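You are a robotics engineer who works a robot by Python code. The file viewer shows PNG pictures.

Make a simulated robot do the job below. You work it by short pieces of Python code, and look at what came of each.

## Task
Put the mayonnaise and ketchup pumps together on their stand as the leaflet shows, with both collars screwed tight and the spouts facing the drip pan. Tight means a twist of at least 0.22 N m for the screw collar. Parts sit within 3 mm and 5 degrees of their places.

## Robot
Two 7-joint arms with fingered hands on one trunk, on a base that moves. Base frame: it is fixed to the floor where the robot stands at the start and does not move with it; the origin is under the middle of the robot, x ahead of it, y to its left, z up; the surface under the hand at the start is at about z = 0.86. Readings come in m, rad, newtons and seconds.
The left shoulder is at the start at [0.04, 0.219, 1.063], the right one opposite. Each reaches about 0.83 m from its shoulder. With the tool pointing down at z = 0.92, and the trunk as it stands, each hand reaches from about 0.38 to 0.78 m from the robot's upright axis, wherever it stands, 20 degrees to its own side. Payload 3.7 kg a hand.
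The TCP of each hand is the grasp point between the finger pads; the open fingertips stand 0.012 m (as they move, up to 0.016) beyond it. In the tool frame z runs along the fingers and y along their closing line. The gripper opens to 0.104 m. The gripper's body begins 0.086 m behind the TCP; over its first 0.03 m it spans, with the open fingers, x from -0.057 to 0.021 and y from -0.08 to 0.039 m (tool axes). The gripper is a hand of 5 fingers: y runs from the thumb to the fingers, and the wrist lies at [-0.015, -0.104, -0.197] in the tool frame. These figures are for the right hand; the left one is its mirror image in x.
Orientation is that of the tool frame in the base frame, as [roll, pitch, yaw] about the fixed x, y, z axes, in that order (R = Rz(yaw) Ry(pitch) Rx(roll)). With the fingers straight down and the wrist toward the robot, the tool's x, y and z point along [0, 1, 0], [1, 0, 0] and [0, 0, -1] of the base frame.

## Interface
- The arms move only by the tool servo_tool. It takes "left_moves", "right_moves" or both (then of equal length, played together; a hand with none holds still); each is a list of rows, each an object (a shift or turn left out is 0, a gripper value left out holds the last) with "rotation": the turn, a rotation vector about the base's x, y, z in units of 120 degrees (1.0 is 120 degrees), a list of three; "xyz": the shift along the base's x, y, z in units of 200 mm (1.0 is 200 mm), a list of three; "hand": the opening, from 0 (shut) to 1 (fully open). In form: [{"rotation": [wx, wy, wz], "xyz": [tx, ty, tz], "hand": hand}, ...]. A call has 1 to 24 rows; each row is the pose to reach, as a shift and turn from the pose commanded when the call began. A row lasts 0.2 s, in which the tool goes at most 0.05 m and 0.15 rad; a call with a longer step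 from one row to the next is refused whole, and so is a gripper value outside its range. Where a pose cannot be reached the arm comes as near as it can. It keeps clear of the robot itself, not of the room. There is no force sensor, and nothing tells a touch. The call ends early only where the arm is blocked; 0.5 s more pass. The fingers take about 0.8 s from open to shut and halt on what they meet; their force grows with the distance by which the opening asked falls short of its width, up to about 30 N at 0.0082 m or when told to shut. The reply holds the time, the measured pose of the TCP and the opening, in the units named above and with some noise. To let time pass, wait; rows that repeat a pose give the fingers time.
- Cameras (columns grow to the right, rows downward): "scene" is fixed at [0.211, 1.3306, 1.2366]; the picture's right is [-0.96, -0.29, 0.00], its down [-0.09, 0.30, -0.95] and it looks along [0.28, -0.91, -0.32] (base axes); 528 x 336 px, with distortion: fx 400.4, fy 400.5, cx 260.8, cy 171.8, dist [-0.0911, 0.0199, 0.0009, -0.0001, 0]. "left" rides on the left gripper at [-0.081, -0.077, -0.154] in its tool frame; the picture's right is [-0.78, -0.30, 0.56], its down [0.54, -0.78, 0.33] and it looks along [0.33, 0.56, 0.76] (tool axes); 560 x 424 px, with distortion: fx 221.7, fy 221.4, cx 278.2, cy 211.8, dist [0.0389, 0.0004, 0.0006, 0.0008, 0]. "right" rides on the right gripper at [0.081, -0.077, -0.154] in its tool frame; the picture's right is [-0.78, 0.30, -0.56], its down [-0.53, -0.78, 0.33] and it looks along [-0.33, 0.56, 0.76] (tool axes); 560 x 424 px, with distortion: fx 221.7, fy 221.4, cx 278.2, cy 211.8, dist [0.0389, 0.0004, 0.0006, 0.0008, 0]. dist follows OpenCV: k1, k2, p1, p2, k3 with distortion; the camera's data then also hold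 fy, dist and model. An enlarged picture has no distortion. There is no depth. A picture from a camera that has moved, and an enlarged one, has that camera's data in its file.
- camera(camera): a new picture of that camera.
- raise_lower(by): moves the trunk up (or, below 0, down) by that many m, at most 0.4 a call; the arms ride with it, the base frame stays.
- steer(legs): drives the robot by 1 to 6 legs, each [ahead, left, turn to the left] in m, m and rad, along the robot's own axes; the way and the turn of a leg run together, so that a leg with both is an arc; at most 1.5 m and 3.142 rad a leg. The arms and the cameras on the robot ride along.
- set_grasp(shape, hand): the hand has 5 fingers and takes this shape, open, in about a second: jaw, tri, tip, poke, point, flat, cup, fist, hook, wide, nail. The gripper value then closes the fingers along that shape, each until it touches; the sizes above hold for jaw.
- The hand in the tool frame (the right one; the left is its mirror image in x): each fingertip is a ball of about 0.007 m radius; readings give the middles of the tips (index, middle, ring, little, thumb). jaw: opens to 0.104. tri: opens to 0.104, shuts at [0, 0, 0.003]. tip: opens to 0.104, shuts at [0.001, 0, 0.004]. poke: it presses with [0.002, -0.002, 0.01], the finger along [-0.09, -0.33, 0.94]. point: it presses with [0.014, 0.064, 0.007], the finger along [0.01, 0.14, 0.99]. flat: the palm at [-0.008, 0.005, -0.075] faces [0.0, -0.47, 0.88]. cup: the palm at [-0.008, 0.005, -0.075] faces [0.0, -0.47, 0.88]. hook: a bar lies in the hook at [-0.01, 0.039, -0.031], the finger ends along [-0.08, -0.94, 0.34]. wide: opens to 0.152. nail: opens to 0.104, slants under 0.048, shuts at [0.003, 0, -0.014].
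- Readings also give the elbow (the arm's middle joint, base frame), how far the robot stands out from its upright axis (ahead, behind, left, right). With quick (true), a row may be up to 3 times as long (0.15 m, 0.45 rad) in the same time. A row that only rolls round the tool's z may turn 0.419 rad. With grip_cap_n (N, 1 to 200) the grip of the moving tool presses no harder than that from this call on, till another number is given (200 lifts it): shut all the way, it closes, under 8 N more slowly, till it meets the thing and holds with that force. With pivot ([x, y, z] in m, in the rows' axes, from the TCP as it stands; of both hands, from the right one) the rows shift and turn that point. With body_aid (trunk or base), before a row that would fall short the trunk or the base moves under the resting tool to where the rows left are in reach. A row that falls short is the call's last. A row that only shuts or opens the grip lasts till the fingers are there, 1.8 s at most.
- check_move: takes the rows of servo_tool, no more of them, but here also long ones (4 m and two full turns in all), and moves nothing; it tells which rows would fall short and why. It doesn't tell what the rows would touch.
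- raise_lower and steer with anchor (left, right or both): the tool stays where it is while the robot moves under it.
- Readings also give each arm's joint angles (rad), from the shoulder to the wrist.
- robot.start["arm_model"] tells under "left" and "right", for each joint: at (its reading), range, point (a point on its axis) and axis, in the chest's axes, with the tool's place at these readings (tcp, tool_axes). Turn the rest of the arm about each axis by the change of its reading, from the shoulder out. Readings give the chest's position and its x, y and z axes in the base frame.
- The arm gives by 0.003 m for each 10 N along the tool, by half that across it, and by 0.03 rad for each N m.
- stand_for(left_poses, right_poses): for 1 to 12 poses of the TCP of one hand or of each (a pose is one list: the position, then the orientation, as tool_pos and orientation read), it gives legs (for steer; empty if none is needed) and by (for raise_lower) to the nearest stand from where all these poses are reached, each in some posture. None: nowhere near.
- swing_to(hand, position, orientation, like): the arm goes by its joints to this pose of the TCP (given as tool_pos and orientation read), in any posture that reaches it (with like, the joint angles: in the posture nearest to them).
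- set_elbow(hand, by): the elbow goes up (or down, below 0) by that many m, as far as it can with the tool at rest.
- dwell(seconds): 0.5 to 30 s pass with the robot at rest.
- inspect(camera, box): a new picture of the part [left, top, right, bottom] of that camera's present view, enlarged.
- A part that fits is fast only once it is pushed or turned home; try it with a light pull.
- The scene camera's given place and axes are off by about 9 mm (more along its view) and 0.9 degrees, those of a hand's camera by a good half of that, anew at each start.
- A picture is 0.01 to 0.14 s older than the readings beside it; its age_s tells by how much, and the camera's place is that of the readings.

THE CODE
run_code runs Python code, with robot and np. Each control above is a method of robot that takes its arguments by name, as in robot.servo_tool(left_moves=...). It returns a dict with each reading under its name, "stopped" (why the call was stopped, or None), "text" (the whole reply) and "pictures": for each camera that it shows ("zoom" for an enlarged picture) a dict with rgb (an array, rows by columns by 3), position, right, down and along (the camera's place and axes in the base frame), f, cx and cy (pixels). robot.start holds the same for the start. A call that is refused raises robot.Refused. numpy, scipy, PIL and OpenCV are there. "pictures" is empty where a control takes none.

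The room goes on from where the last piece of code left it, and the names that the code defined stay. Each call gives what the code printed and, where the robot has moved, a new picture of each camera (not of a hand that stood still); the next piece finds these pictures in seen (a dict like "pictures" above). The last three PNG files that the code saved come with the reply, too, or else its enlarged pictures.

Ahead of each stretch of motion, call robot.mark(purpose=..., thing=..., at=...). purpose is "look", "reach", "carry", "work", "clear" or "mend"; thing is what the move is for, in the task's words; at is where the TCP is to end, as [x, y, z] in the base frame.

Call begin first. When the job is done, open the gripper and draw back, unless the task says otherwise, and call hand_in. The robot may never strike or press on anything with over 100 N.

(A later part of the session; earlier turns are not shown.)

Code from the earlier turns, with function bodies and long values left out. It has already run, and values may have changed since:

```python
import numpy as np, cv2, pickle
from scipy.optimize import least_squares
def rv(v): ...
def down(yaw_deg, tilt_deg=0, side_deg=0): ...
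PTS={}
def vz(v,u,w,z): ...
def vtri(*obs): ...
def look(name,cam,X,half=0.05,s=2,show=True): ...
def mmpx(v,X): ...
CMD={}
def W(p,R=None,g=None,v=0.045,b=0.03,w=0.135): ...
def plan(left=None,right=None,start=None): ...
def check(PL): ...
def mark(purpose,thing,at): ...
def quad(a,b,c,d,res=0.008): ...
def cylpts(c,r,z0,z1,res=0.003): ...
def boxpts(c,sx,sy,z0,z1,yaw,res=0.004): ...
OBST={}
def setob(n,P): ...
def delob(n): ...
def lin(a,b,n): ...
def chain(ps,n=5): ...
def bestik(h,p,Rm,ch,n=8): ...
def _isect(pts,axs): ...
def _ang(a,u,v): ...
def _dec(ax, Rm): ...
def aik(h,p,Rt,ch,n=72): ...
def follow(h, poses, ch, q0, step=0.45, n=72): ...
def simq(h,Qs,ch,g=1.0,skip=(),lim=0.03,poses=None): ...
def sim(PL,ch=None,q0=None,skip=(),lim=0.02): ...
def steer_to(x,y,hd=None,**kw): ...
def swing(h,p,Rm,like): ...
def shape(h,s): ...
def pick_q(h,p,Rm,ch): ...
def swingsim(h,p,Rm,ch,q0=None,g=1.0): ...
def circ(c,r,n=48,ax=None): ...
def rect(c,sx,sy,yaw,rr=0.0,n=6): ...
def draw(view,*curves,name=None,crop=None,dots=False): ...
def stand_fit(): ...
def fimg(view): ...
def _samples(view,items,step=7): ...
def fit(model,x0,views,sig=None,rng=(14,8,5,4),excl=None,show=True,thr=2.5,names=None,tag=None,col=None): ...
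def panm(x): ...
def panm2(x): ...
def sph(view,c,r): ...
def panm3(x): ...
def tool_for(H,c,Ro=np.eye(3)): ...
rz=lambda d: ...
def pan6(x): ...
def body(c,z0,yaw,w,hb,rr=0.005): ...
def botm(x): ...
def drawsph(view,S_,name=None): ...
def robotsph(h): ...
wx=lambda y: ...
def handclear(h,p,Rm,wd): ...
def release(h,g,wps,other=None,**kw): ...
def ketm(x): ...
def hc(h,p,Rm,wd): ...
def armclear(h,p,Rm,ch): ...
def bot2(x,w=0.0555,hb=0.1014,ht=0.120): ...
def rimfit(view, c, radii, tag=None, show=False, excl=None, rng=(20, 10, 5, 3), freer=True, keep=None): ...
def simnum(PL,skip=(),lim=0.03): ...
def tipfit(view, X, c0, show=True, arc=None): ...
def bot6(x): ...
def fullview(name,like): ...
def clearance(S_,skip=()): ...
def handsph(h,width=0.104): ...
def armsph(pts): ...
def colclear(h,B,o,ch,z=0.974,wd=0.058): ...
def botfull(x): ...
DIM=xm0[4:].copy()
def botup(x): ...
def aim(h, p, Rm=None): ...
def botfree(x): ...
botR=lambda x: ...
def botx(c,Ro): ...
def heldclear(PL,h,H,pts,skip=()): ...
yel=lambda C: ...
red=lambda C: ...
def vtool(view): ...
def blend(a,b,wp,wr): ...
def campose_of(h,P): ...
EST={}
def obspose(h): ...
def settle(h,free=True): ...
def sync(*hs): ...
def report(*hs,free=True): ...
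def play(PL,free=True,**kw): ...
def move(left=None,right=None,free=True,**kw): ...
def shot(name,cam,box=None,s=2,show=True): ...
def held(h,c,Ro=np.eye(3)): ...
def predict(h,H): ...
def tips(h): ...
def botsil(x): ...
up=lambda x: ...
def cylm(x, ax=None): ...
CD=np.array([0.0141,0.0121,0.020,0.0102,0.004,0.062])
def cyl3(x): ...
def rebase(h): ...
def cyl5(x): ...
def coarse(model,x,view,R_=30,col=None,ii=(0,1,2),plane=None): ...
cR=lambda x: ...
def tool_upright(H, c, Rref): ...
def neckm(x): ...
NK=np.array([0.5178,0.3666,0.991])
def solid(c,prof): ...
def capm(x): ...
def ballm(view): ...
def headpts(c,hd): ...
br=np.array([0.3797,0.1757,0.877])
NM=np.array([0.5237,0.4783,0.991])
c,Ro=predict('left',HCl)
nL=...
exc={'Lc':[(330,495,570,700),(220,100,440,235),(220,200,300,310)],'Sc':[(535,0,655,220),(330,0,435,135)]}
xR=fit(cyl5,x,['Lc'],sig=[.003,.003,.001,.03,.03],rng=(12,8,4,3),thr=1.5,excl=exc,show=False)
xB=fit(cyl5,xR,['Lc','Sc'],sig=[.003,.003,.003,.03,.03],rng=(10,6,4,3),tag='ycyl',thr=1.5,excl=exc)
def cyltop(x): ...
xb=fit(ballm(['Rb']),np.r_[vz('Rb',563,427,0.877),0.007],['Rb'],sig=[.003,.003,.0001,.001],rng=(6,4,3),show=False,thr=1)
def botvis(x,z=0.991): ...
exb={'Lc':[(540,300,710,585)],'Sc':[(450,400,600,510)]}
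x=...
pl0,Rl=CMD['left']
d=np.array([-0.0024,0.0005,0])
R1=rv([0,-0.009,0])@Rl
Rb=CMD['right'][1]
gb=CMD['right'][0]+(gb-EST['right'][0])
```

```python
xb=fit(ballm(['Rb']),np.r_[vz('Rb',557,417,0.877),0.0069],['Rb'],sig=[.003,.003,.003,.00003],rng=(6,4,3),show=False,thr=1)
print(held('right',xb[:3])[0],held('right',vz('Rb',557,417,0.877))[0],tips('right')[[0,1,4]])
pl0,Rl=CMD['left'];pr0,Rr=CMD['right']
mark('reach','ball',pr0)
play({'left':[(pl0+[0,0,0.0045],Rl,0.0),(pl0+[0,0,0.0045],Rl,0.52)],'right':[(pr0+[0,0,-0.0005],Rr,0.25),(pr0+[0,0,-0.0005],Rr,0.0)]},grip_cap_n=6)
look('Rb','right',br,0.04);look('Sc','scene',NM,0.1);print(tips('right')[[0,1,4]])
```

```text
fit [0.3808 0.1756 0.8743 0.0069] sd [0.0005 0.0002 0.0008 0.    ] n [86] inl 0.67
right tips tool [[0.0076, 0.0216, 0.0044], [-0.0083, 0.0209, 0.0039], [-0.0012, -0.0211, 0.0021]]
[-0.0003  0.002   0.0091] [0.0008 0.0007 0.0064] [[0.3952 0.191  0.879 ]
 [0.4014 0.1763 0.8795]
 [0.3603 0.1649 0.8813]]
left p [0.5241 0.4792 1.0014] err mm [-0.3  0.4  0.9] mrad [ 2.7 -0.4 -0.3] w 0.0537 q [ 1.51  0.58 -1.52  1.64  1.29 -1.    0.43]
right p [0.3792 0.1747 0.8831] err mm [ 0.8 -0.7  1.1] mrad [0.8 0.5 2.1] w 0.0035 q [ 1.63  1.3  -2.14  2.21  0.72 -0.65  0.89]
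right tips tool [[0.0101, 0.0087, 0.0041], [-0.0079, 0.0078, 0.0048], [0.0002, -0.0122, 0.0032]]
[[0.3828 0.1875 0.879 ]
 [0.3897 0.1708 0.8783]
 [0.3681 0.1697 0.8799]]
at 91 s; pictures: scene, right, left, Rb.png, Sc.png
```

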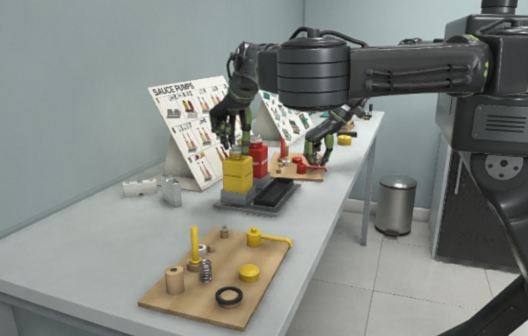

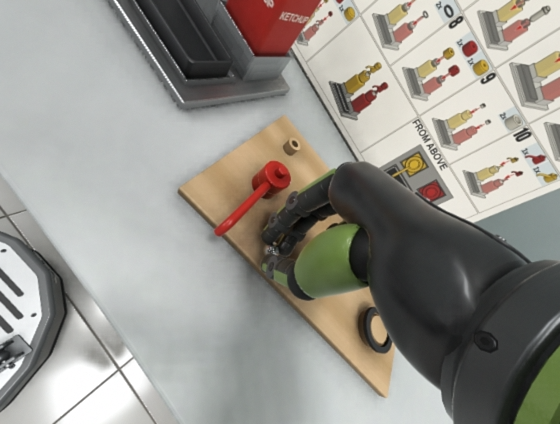

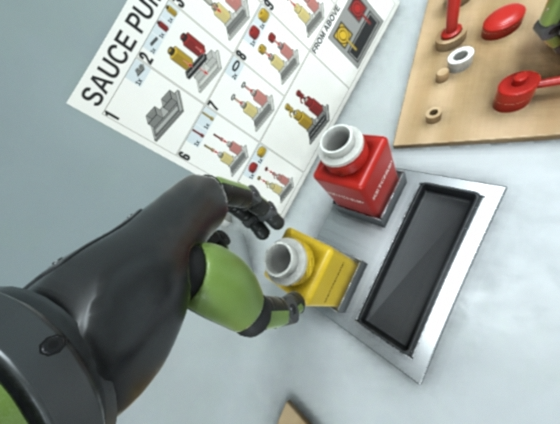

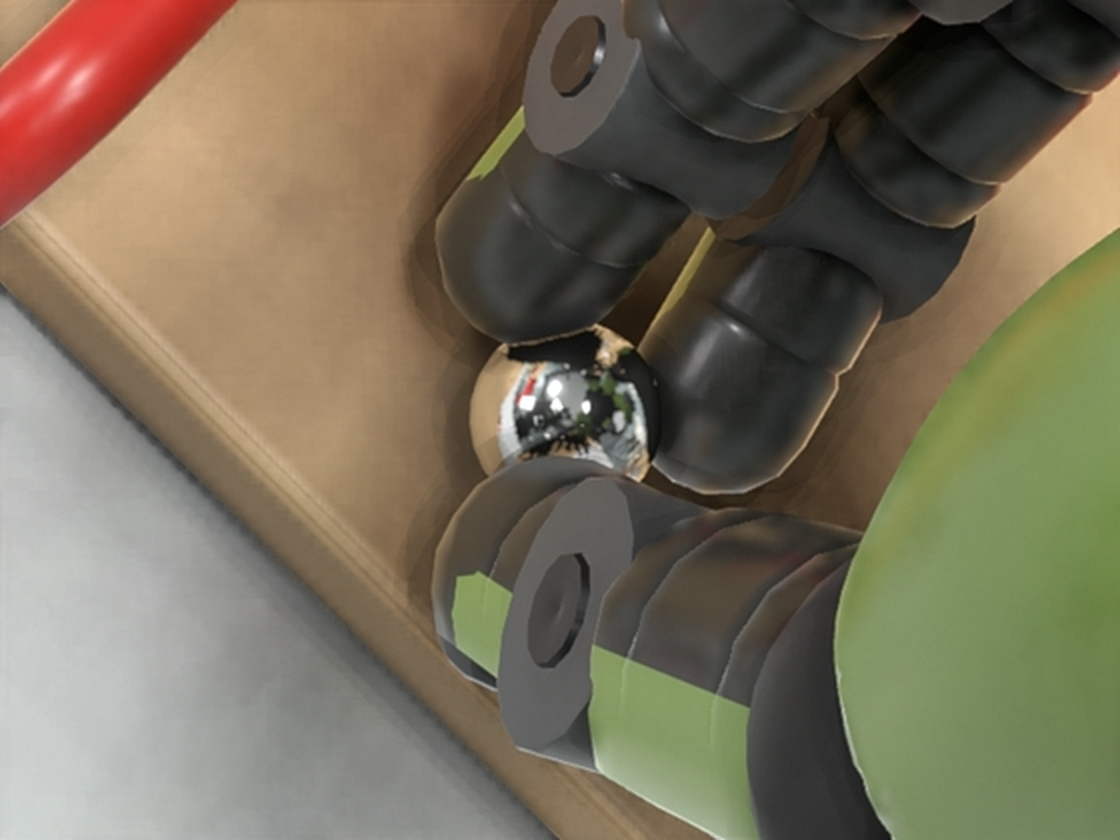

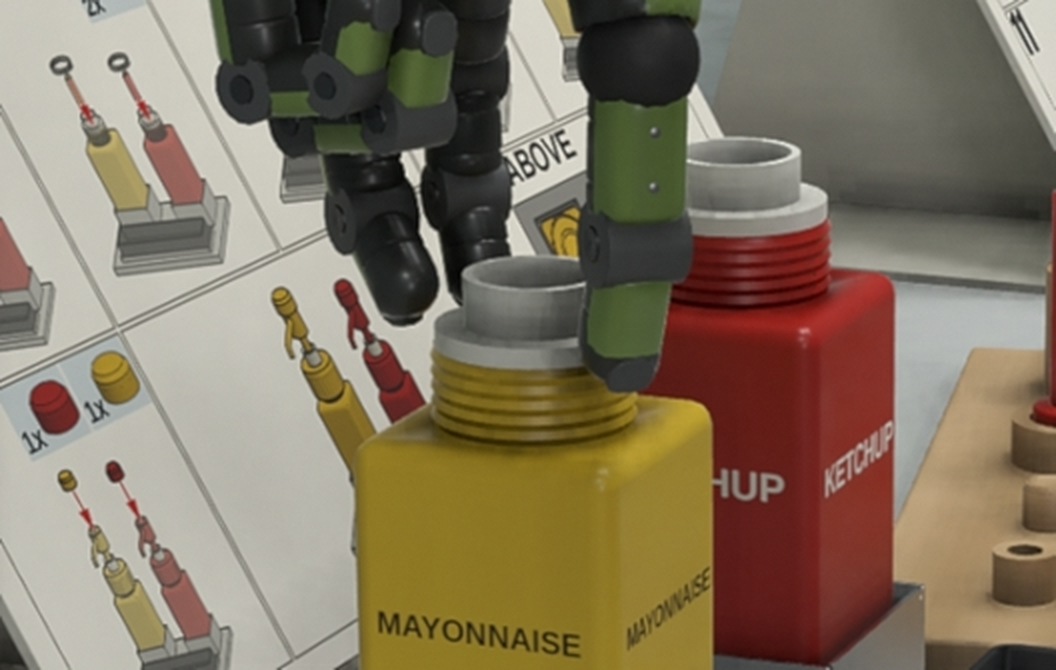

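```python
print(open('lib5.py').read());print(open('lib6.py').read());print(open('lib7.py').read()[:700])
import dis
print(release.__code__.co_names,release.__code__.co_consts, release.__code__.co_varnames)
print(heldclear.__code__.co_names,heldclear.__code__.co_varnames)
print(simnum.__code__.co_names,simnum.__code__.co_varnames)
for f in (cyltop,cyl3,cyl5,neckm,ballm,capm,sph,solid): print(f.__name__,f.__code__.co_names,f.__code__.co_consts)
shot('c1s','scene');shot('c1r','right');shot('c1l','left')
```

```text
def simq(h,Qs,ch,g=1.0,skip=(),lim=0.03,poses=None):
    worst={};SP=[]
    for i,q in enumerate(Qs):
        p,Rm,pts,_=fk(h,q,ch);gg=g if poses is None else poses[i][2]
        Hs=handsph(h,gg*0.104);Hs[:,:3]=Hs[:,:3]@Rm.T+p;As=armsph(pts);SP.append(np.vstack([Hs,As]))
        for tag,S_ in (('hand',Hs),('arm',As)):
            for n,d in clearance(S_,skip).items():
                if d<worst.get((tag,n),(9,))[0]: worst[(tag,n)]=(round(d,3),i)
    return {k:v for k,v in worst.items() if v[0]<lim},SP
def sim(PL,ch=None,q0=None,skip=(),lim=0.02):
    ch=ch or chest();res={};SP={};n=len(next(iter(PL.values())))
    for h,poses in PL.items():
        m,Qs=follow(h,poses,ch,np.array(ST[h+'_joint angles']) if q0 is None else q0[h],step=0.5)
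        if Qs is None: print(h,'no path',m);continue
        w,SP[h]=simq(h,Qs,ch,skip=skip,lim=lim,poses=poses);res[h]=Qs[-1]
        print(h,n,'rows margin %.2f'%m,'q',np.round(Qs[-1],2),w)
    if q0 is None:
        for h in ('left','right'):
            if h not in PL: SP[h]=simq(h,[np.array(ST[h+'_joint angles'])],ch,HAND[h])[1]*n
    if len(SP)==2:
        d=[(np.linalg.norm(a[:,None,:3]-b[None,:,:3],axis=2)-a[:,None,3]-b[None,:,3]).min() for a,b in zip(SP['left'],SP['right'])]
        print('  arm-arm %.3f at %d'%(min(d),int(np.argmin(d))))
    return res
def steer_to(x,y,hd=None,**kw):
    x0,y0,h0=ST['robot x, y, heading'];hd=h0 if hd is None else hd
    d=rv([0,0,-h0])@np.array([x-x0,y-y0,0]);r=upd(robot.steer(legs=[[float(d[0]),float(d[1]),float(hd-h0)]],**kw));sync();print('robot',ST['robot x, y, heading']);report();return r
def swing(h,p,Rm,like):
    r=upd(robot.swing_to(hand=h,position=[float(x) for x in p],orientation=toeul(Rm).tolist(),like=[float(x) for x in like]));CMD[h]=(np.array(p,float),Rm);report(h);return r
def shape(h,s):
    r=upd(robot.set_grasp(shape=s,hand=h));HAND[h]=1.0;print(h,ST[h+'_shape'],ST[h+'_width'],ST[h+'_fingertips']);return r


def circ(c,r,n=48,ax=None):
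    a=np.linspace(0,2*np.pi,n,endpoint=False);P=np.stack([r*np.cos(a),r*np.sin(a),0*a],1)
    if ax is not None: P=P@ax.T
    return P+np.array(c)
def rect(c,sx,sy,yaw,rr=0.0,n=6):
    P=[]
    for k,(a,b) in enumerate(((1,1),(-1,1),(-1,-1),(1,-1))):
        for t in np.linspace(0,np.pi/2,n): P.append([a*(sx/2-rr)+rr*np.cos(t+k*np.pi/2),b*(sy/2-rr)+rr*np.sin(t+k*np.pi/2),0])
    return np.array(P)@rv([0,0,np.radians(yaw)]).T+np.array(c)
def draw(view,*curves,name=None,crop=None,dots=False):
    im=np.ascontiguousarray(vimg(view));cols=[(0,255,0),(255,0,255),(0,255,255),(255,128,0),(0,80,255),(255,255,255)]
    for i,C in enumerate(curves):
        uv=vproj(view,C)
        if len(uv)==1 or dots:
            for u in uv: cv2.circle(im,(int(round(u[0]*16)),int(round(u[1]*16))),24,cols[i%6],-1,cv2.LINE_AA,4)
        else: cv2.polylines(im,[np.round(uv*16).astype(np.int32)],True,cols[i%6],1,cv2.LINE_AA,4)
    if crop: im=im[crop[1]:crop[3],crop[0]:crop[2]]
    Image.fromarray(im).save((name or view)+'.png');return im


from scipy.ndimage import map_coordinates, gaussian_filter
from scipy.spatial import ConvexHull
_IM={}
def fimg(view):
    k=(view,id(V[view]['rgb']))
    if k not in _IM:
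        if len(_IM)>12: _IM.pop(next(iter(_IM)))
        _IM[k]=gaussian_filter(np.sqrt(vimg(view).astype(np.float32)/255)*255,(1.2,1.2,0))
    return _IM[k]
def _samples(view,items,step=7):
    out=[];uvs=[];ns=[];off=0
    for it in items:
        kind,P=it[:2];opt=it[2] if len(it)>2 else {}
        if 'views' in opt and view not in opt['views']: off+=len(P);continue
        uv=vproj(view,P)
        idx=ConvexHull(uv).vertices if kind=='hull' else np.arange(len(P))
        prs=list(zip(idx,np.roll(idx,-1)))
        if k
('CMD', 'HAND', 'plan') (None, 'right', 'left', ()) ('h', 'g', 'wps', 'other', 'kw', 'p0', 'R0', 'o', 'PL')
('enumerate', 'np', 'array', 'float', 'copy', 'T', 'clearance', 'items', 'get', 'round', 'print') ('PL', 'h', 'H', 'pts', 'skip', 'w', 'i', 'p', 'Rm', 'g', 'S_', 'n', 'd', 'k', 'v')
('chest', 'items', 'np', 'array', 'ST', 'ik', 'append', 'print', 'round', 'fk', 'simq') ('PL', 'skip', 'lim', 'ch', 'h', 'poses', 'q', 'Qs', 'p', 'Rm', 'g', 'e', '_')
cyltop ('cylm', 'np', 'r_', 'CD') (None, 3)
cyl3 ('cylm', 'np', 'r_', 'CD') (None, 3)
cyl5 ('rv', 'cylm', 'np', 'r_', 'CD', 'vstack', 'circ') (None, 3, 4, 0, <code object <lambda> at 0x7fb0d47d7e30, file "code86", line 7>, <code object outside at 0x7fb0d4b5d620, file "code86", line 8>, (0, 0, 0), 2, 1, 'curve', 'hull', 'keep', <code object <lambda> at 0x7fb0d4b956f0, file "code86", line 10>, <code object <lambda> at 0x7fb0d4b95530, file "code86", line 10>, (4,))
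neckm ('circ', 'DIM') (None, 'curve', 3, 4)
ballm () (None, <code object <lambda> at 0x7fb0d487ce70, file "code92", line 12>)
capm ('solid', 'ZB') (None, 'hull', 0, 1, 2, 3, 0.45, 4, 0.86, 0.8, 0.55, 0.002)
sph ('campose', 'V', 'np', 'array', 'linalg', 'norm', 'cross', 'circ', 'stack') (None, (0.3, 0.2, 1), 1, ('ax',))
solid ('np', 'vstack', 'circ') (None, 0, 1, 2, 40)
at 91 s; pictures: c1s.png, c1r.png, c1l.png
```

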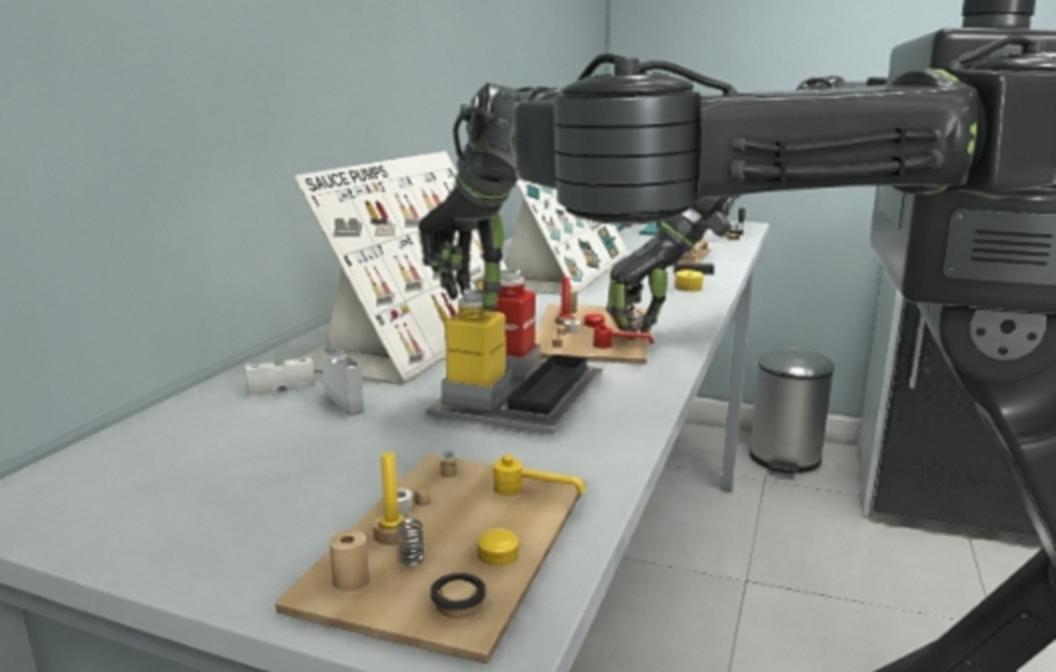

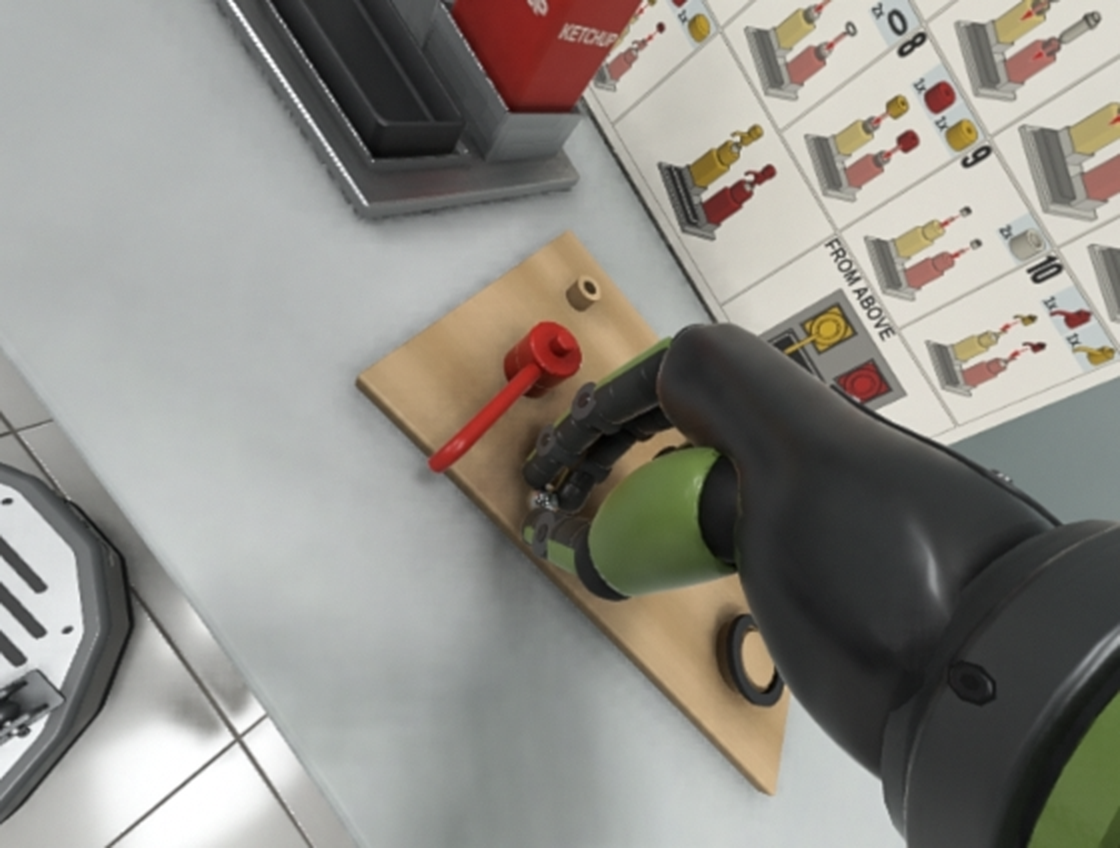

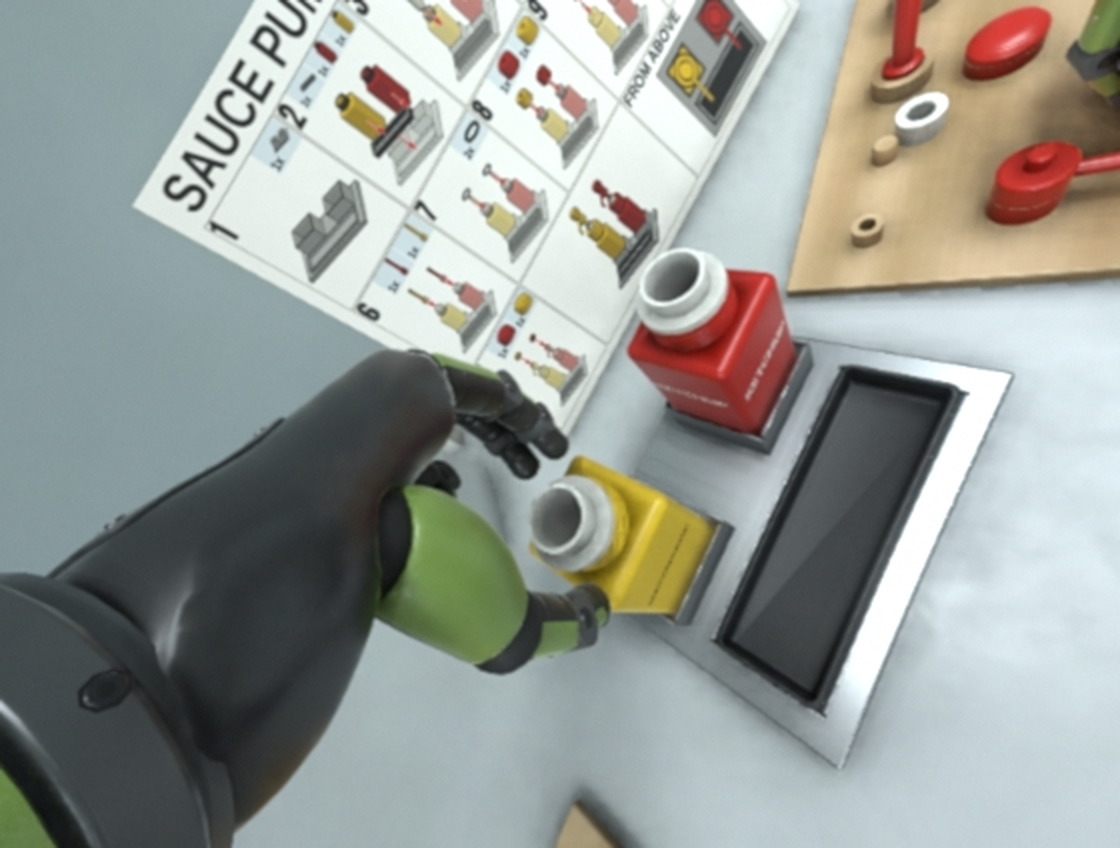

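```python
look('c2r','right',EST['right'][0],0.03)
print(list(OBST.keys()))
print(NM,NK)
setob('mcyl',np.vstack([cylpts(NM,0.020,0.991,0.995),cylpts(NM,0.0141,0.995,1.0055)]))
pR,RR=CMD['right'];pL,RL=CMD['left']
YB=PTS['yball'].copy()
Rk=down(40);Rm_=down(-40)
wr=[W(pR+[0,0,0.07],v=0.03,b=0.03),W([0.44,0.26,1.045],down(33),b=0.05),W([NK[0],NK[1],1.04],Rk)]
wl=[W(pL+[0,0,0.06],v=0.03,b=0.03),W([0.49,0.64,1.03],Rm_,g=0.4,b=0.05),W([YB[0],YB[1],0.925],Rm_,g=0.34)]
PL=plan(left=wl,right=wr);sim(PL);check(PL)
```

```text
['leaf1', 'leaf2', 'blk2', 'blk1', 'yrod', 'rrod', 'mcup', 'kcup', 'rods', 'kbot', 'mbot', 'mneck', 'kneck', 'rhold', 'rhead', 'yhead', 'rspr', 'yspr', 'rcap', 'ycap', 'rsp', 'ysp', 'rwp', 'ywp', 'rgas', 'ygas', 'rbh', 'yhold', 'kcyl']
[0.5237 0.4783 0.991 ] [0.5178 0.3666 0.991 ]
left 10 rows margin 0.69 q [ 1.28  1.1  -1.48  1.79  1.41 -0.78 -0.01] {('hand', 'mneck'): (0.013, 0), ('hand', 'mcyl'): (0.01, 0)}
right 10 rows margin 0.22 q [ 1.6   0.62 -1.53  1.71  1.33 -1.04  0.46] {('hand', 'rspr'): (0.007, 0)}
  arm-arm 0.232 at 9
10 rows: every row is in reach
at 91 s; pictures: scene, c2r.png
```

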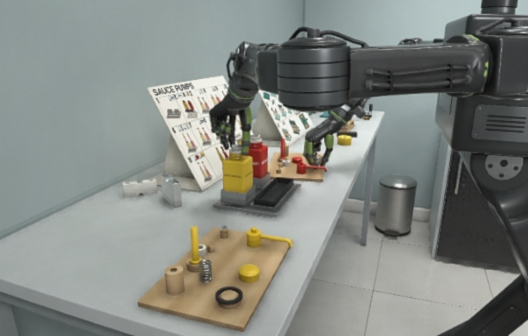

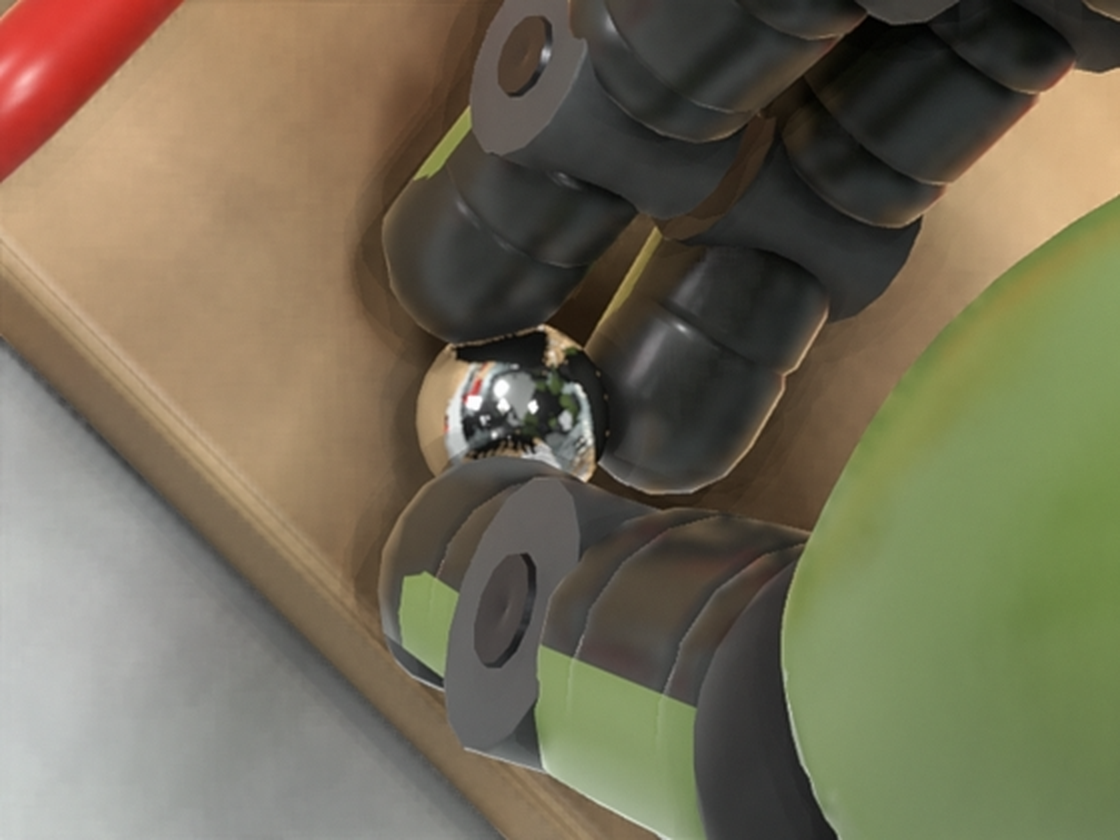

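```python
mark('carry','ball to the ketchup pump body',[NK[0],NK[1],1.018])
move(left=[W(pL+[0,0,0.04],v=0.03)],right=[W(pR+[0,0,0.012],v=0.006)])
look('c3r','right',EST['right'][0],0.03)
tips('right')
```

```text
left p [0.524  0.4794 1.0415] err mm [-0.4  0.7  1. ] mrad [ 2.7 -1.5  0.2] w 0.0542 q [ 1.57  0.58 -1.48  1.64  1.36 -1.07  0.41]
right p [0.3793 0.1744 0.8948] err mm [ 0.7 -1.2 -0. ] mrad [1.  0.5 1.1] w 0.0037 q [ 1.66  1.32 -2.14  2.23  0.77 -0.67  0.85]
right tips tool [[0.0096, 0.0093, 0.0051], [-0.008, 0.0054, 0.0043], [0.0002, -0.0122, 0.0032]]
at 92 s; pictures: scene, right, left, c3r.png
```

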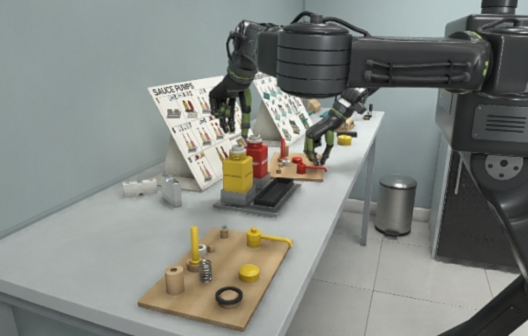

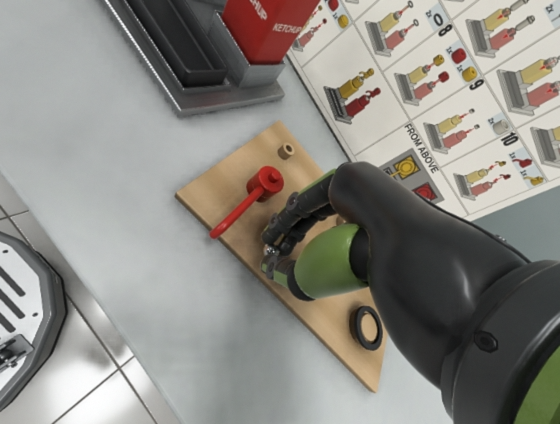

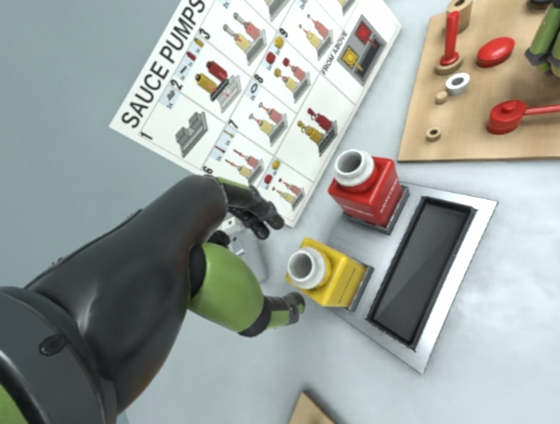

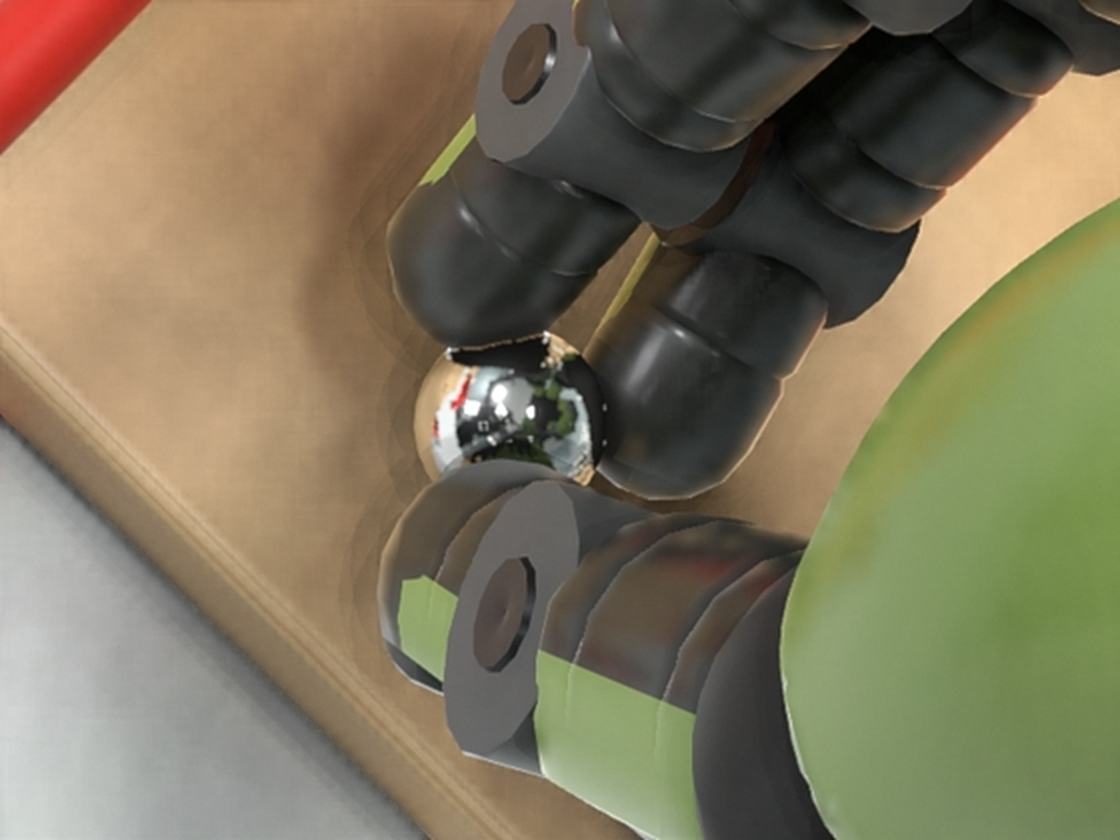

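```python
b=vz('c3r',511,425,EST['right'][0][2]-0.0065);HB=held('right',b);print(HB[0])
pR,RR=CMD['right'];pL,RL=CMD['left']
off=Rk@HB[0]
wr=[W(pR+[0,0,0.06],v=0.03,b=0.03),W([0.45,0.28,1.045],down(33),b=0.05),W([NK[0]-off[0],NK[1]-off[1],1.032],Rk)]
wl=[W(pL+[0,0.01,0.012],v=0.03,b=0.01),W([0.49,0.64,1.02],Rm_,g=0.4,b=0.05),W([YB[0],YB[1],0.918],Rm_,g=0.32)]
PL=plan(left=wl,right=wr);sim(PL)
play(PL)
look('c4r','right',[NK[0],NK[1],1.015],0.04);look('c4l','left',YB+[0,0,0.01],0.04);look('c4s','scene',[NK[0],NK[1],1.015],0.06)
```

```text
[0.0012 0.0008 0.0065]
left 10 rows margin 0.69 q [ 1.11  1.08 -1.29  1.78  1.36 -0.84 -0.04] {}
right 10 rows margin 0.22 q [ 1.67  0.62 -1.64  1.71  1.36 -0.96  0.48] {('hand', 'rspr'): (0.007, 0), ('hand', 'kcyl'): (0.015, 9)}
  arm-arm 0.233 at 9
left p [0.4814 0.6705 0.9184] err mm [-0.4  1.2  0.9] mrad [ 0.5 -1.3  1.1] w 0.0333 q [ 1.29  1.09 -1.51  1.79  1.4  -0.76  0.  ]
right p [0.5173 0.3647 1.0314] err mm [-1.6 -1.2 -1.3] mrad [-1.7 -2.7  1.1] w 0.0024 q [ 1.83  0.62 -1.87  1.72  1.45 -0.8   0.51]
at 96 s; pictures: scene, right, left, c4r.png, c4l.png, c4s.png
```

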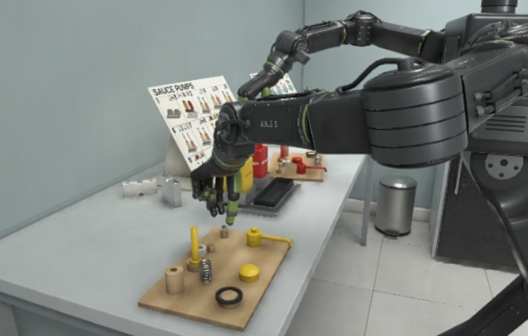

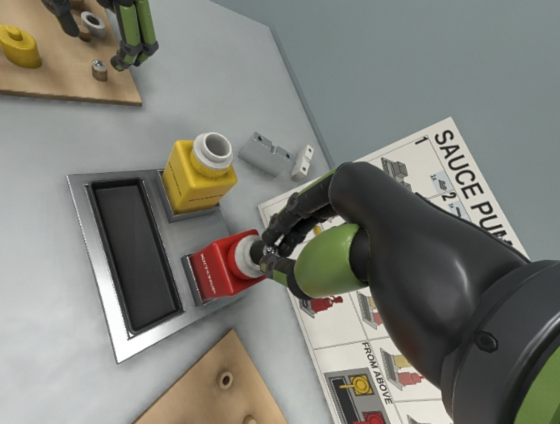

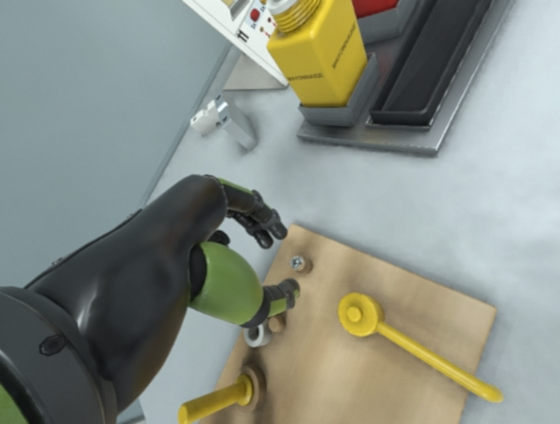

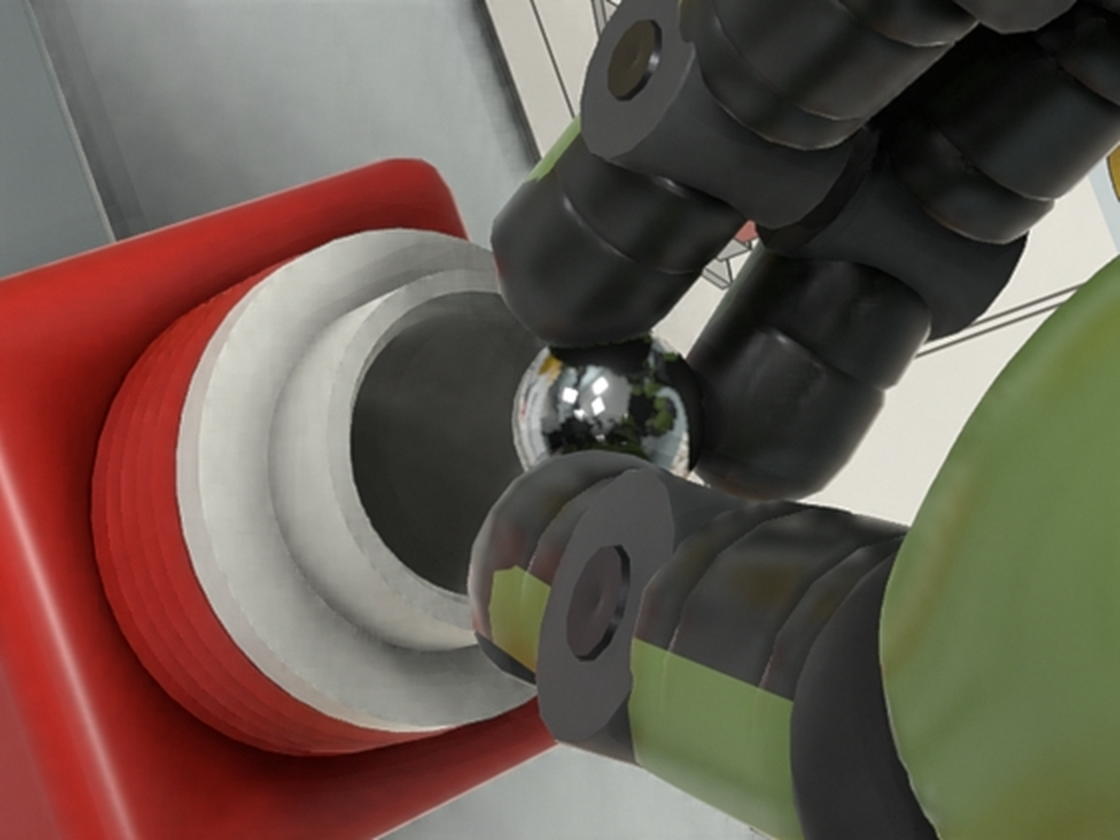

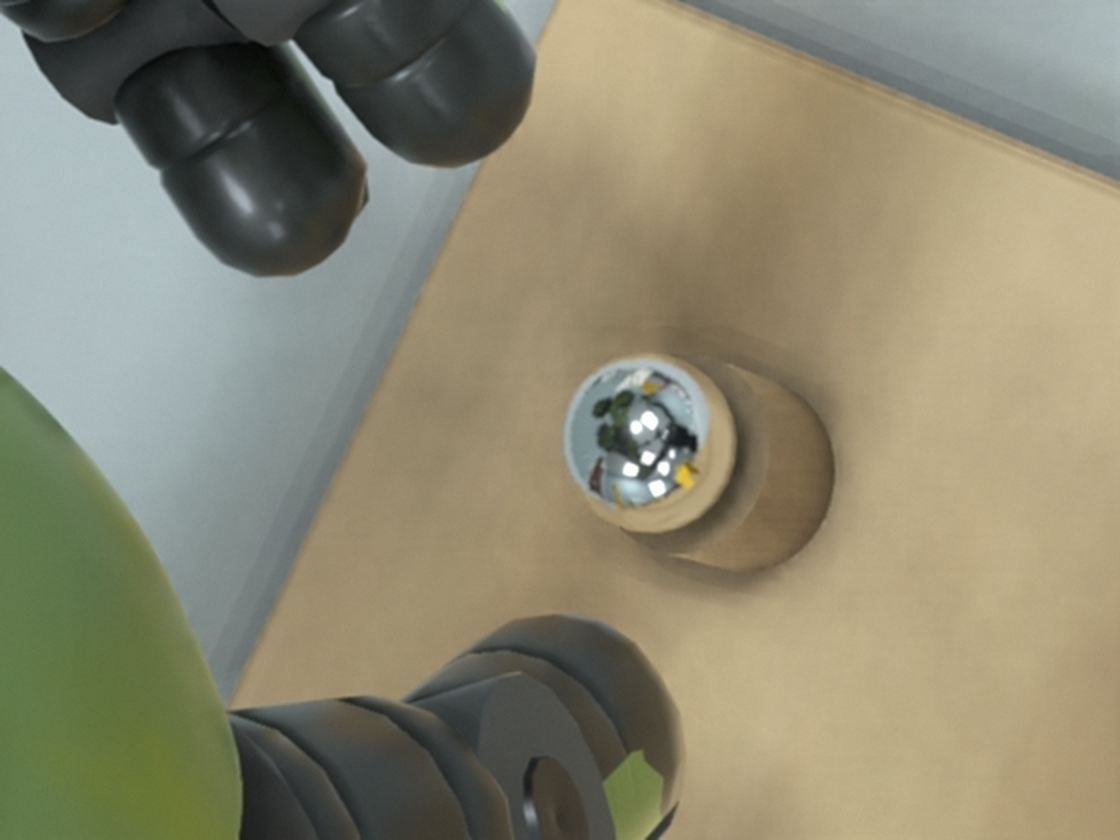

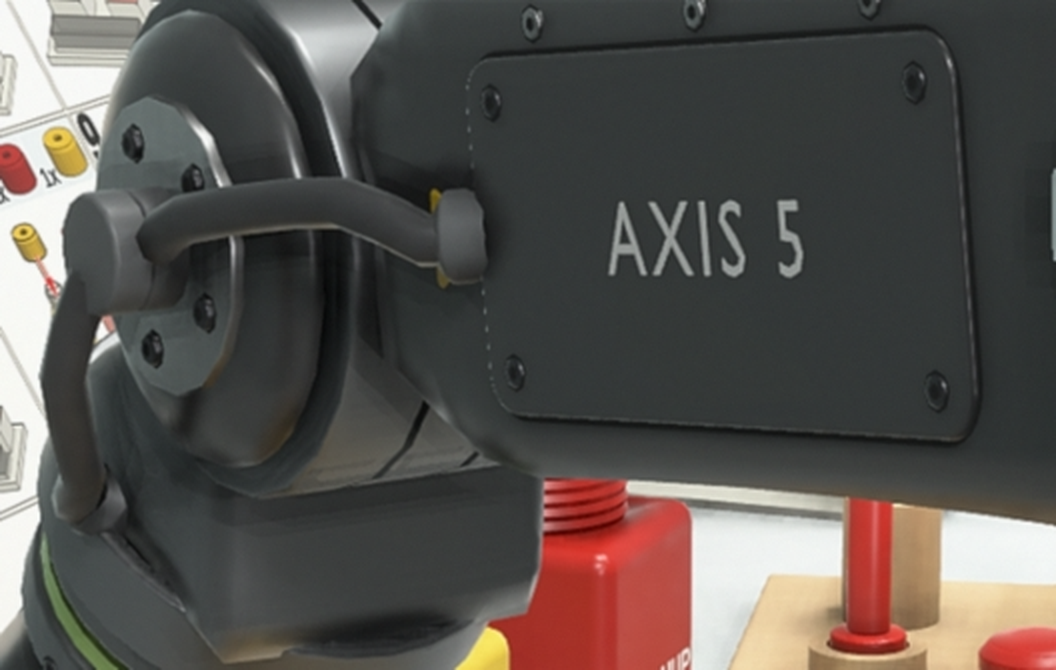

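```python
def ringz(view,pts,z,r=None):
    P=np.array([vz(view,u,w,z) for u,w in pts])[:,:2]
    if r is None:
        s=least_squares(lambda x:np.linalg.norm(P-x[:2],axis=1)-x[2],np.r_[P.mean(0),0.01],x_scale=0.001);c=s.x[:2];rr=s.x[2]
    else:
        s0=least_squares(lambda x:np.linalg.norm(P-x[:2],axis=1)-x[2],np.r_[P.mean(0),r],x_scale=0.001)
        s=least_squares(lambda x:np.linalg.norm(P-x[:2],axis=1)-r,s0.x[:2],x_scale=0.001);c=s.x;rr=r
    print('ring',np.round(c,4),'r %.4f'%rr,'res mm',np.round(s.fun*1000,2));return np.r_[c,z],rr
c,r=ringz('c4r',[(352,430),(400,322),(470,293),(400,558),(465,595),(362,505),(366,368)],1.0055)
c2,r2=ringz('c4r',[(400,229),(300,262),(222,350),(200,460),(225,580),(300,675),(420,717),(510,696)],0.995)
b=vz('c4r',608,423,EST['right'][0][2]-0.0065);print('ball',b,held('right',b)[0])
yb=vz('c4l',650,442,0.888);print('yball',yb,YB, 'r',86*mmpx('c4l',yb))
look('c5s','scene',YB+[0,0,0.012],0.04)
```

```text
ring [0.5188 0.3673] r 0.0119 res mm [-0.1  -0.08  0.12  0.03 -0.13  0.27 -0.11]
ring [0.5188 0.3674] r 0.0195 res mm [ 0.25 -0.19 -0.06 -0.14  0.13  0.21 -0.03 -0.15]
ball [0.5167 0.366  1.0249] [0.0014 0.0004 0.0065]
yball [0.4802 0.6691 0.888 ] [0.4815 0.67   0.8884] r 6.81207055005215
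at 96 s; pictures: c5s.png
```

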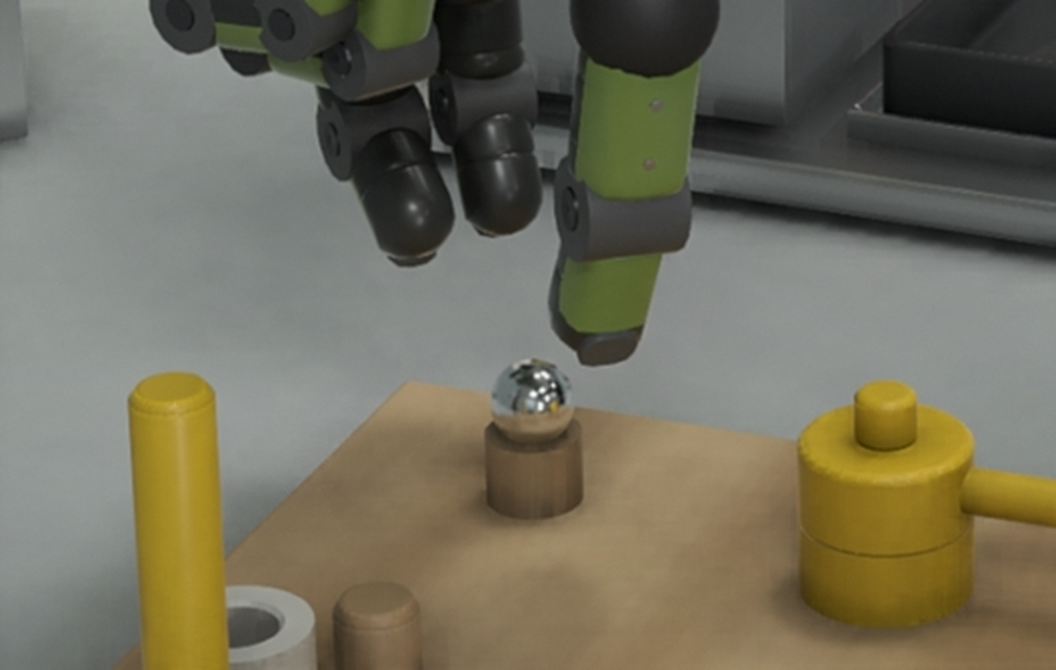

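```python
print(vtri(('c5s',532,401),('c4l',650,442)))
yb3=vtri(('c5s',532,401),('c4l',650,442))
yb3=np.array(yb3[0] if isinstance(yb3,tuple) else yb3)
pR,RR=CMD['right'];pL,RL=CMD['left']
d=c-b
tR=np.r_[pR[:2]+0.85*d[:2],pR[2]+(1.0185-EST['right'][0][2])]
hbL=np.array([-0.0005,0.0004,0.0042])
tL=np.r_[yb[:2],0.888]-RL@hbL+(pL-EST['left'][0])
print(tR,tL)
PL=plan(left=[W(tL+[0,0,0.012],v=0.02,b=0.006),W(tL,v=0.01)],right=[W(tR+[0,0,0.005],v=0.008,b=0.003),W(tR,v=0.005)]);sim(PL)
```

```text
(array([0.4816, 0.6692, 0.8868]), [0.0005659560295480912, 0.0005659560295480042])
[0.5196 0.3661 1.0189] [0.4803 0.6693 0.8919]
left 3 rows margin 0.74 q [ 1.13  1.07 -1.4   1.75  1.34 -0.75 -0.02] {}
right 3 rows margin 0.81 q [ 1.65  0.62 -1.66  1.7   1.34 -0.93  0.48] {('hand', 'kneck'): (0.016, 2), ('hand', 'kcyl'): (0.002, 2)}
  arm-arm 0.233 at 0
at 96 s; pictures: none, as the robot has not moved
```

```python
tL=np.array([0.4807,0.6692,0.8884])-RL@hbL+(pL-EST['left'][0])
mark('carry','ball into the ketchup pump body',tR)
move(left=[W(tL+[0,0,0.012],v=0.02,b=0.006),W(tL,v=0.01,g=0.27)],right=[W(tR+[0,0,0.005],v=0.008,b=0.003),W(tR,v=0.005)])
look('c6r','right',[NK[0],NK[1],1.008],0.035);look('c6l','left',YB,0.035);look('c6s','scene',YB+[0,0,0.008],0.035)
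```

```text
left p [0.4811 0.6698 0.8925] err mm [0.7 0.8 0.5] mrad [-0.1 -1.   0.6] w 0.0279 q [ 1.24  1.07 -1.53  1.75  1.36 -0.7   0.  ]
right p [0.5197 0.3663 1.0192] err mm [0.1 0.5 0.7] mrad [-2.1 -3.4  0.9] w 0.0023 q [ 1.82  0.6  -1.9   1.71  1.44 -0.77  0.52]
at 97 s; pictures: scene, right, left, c6r.png, c6l.png, c6s.png
```

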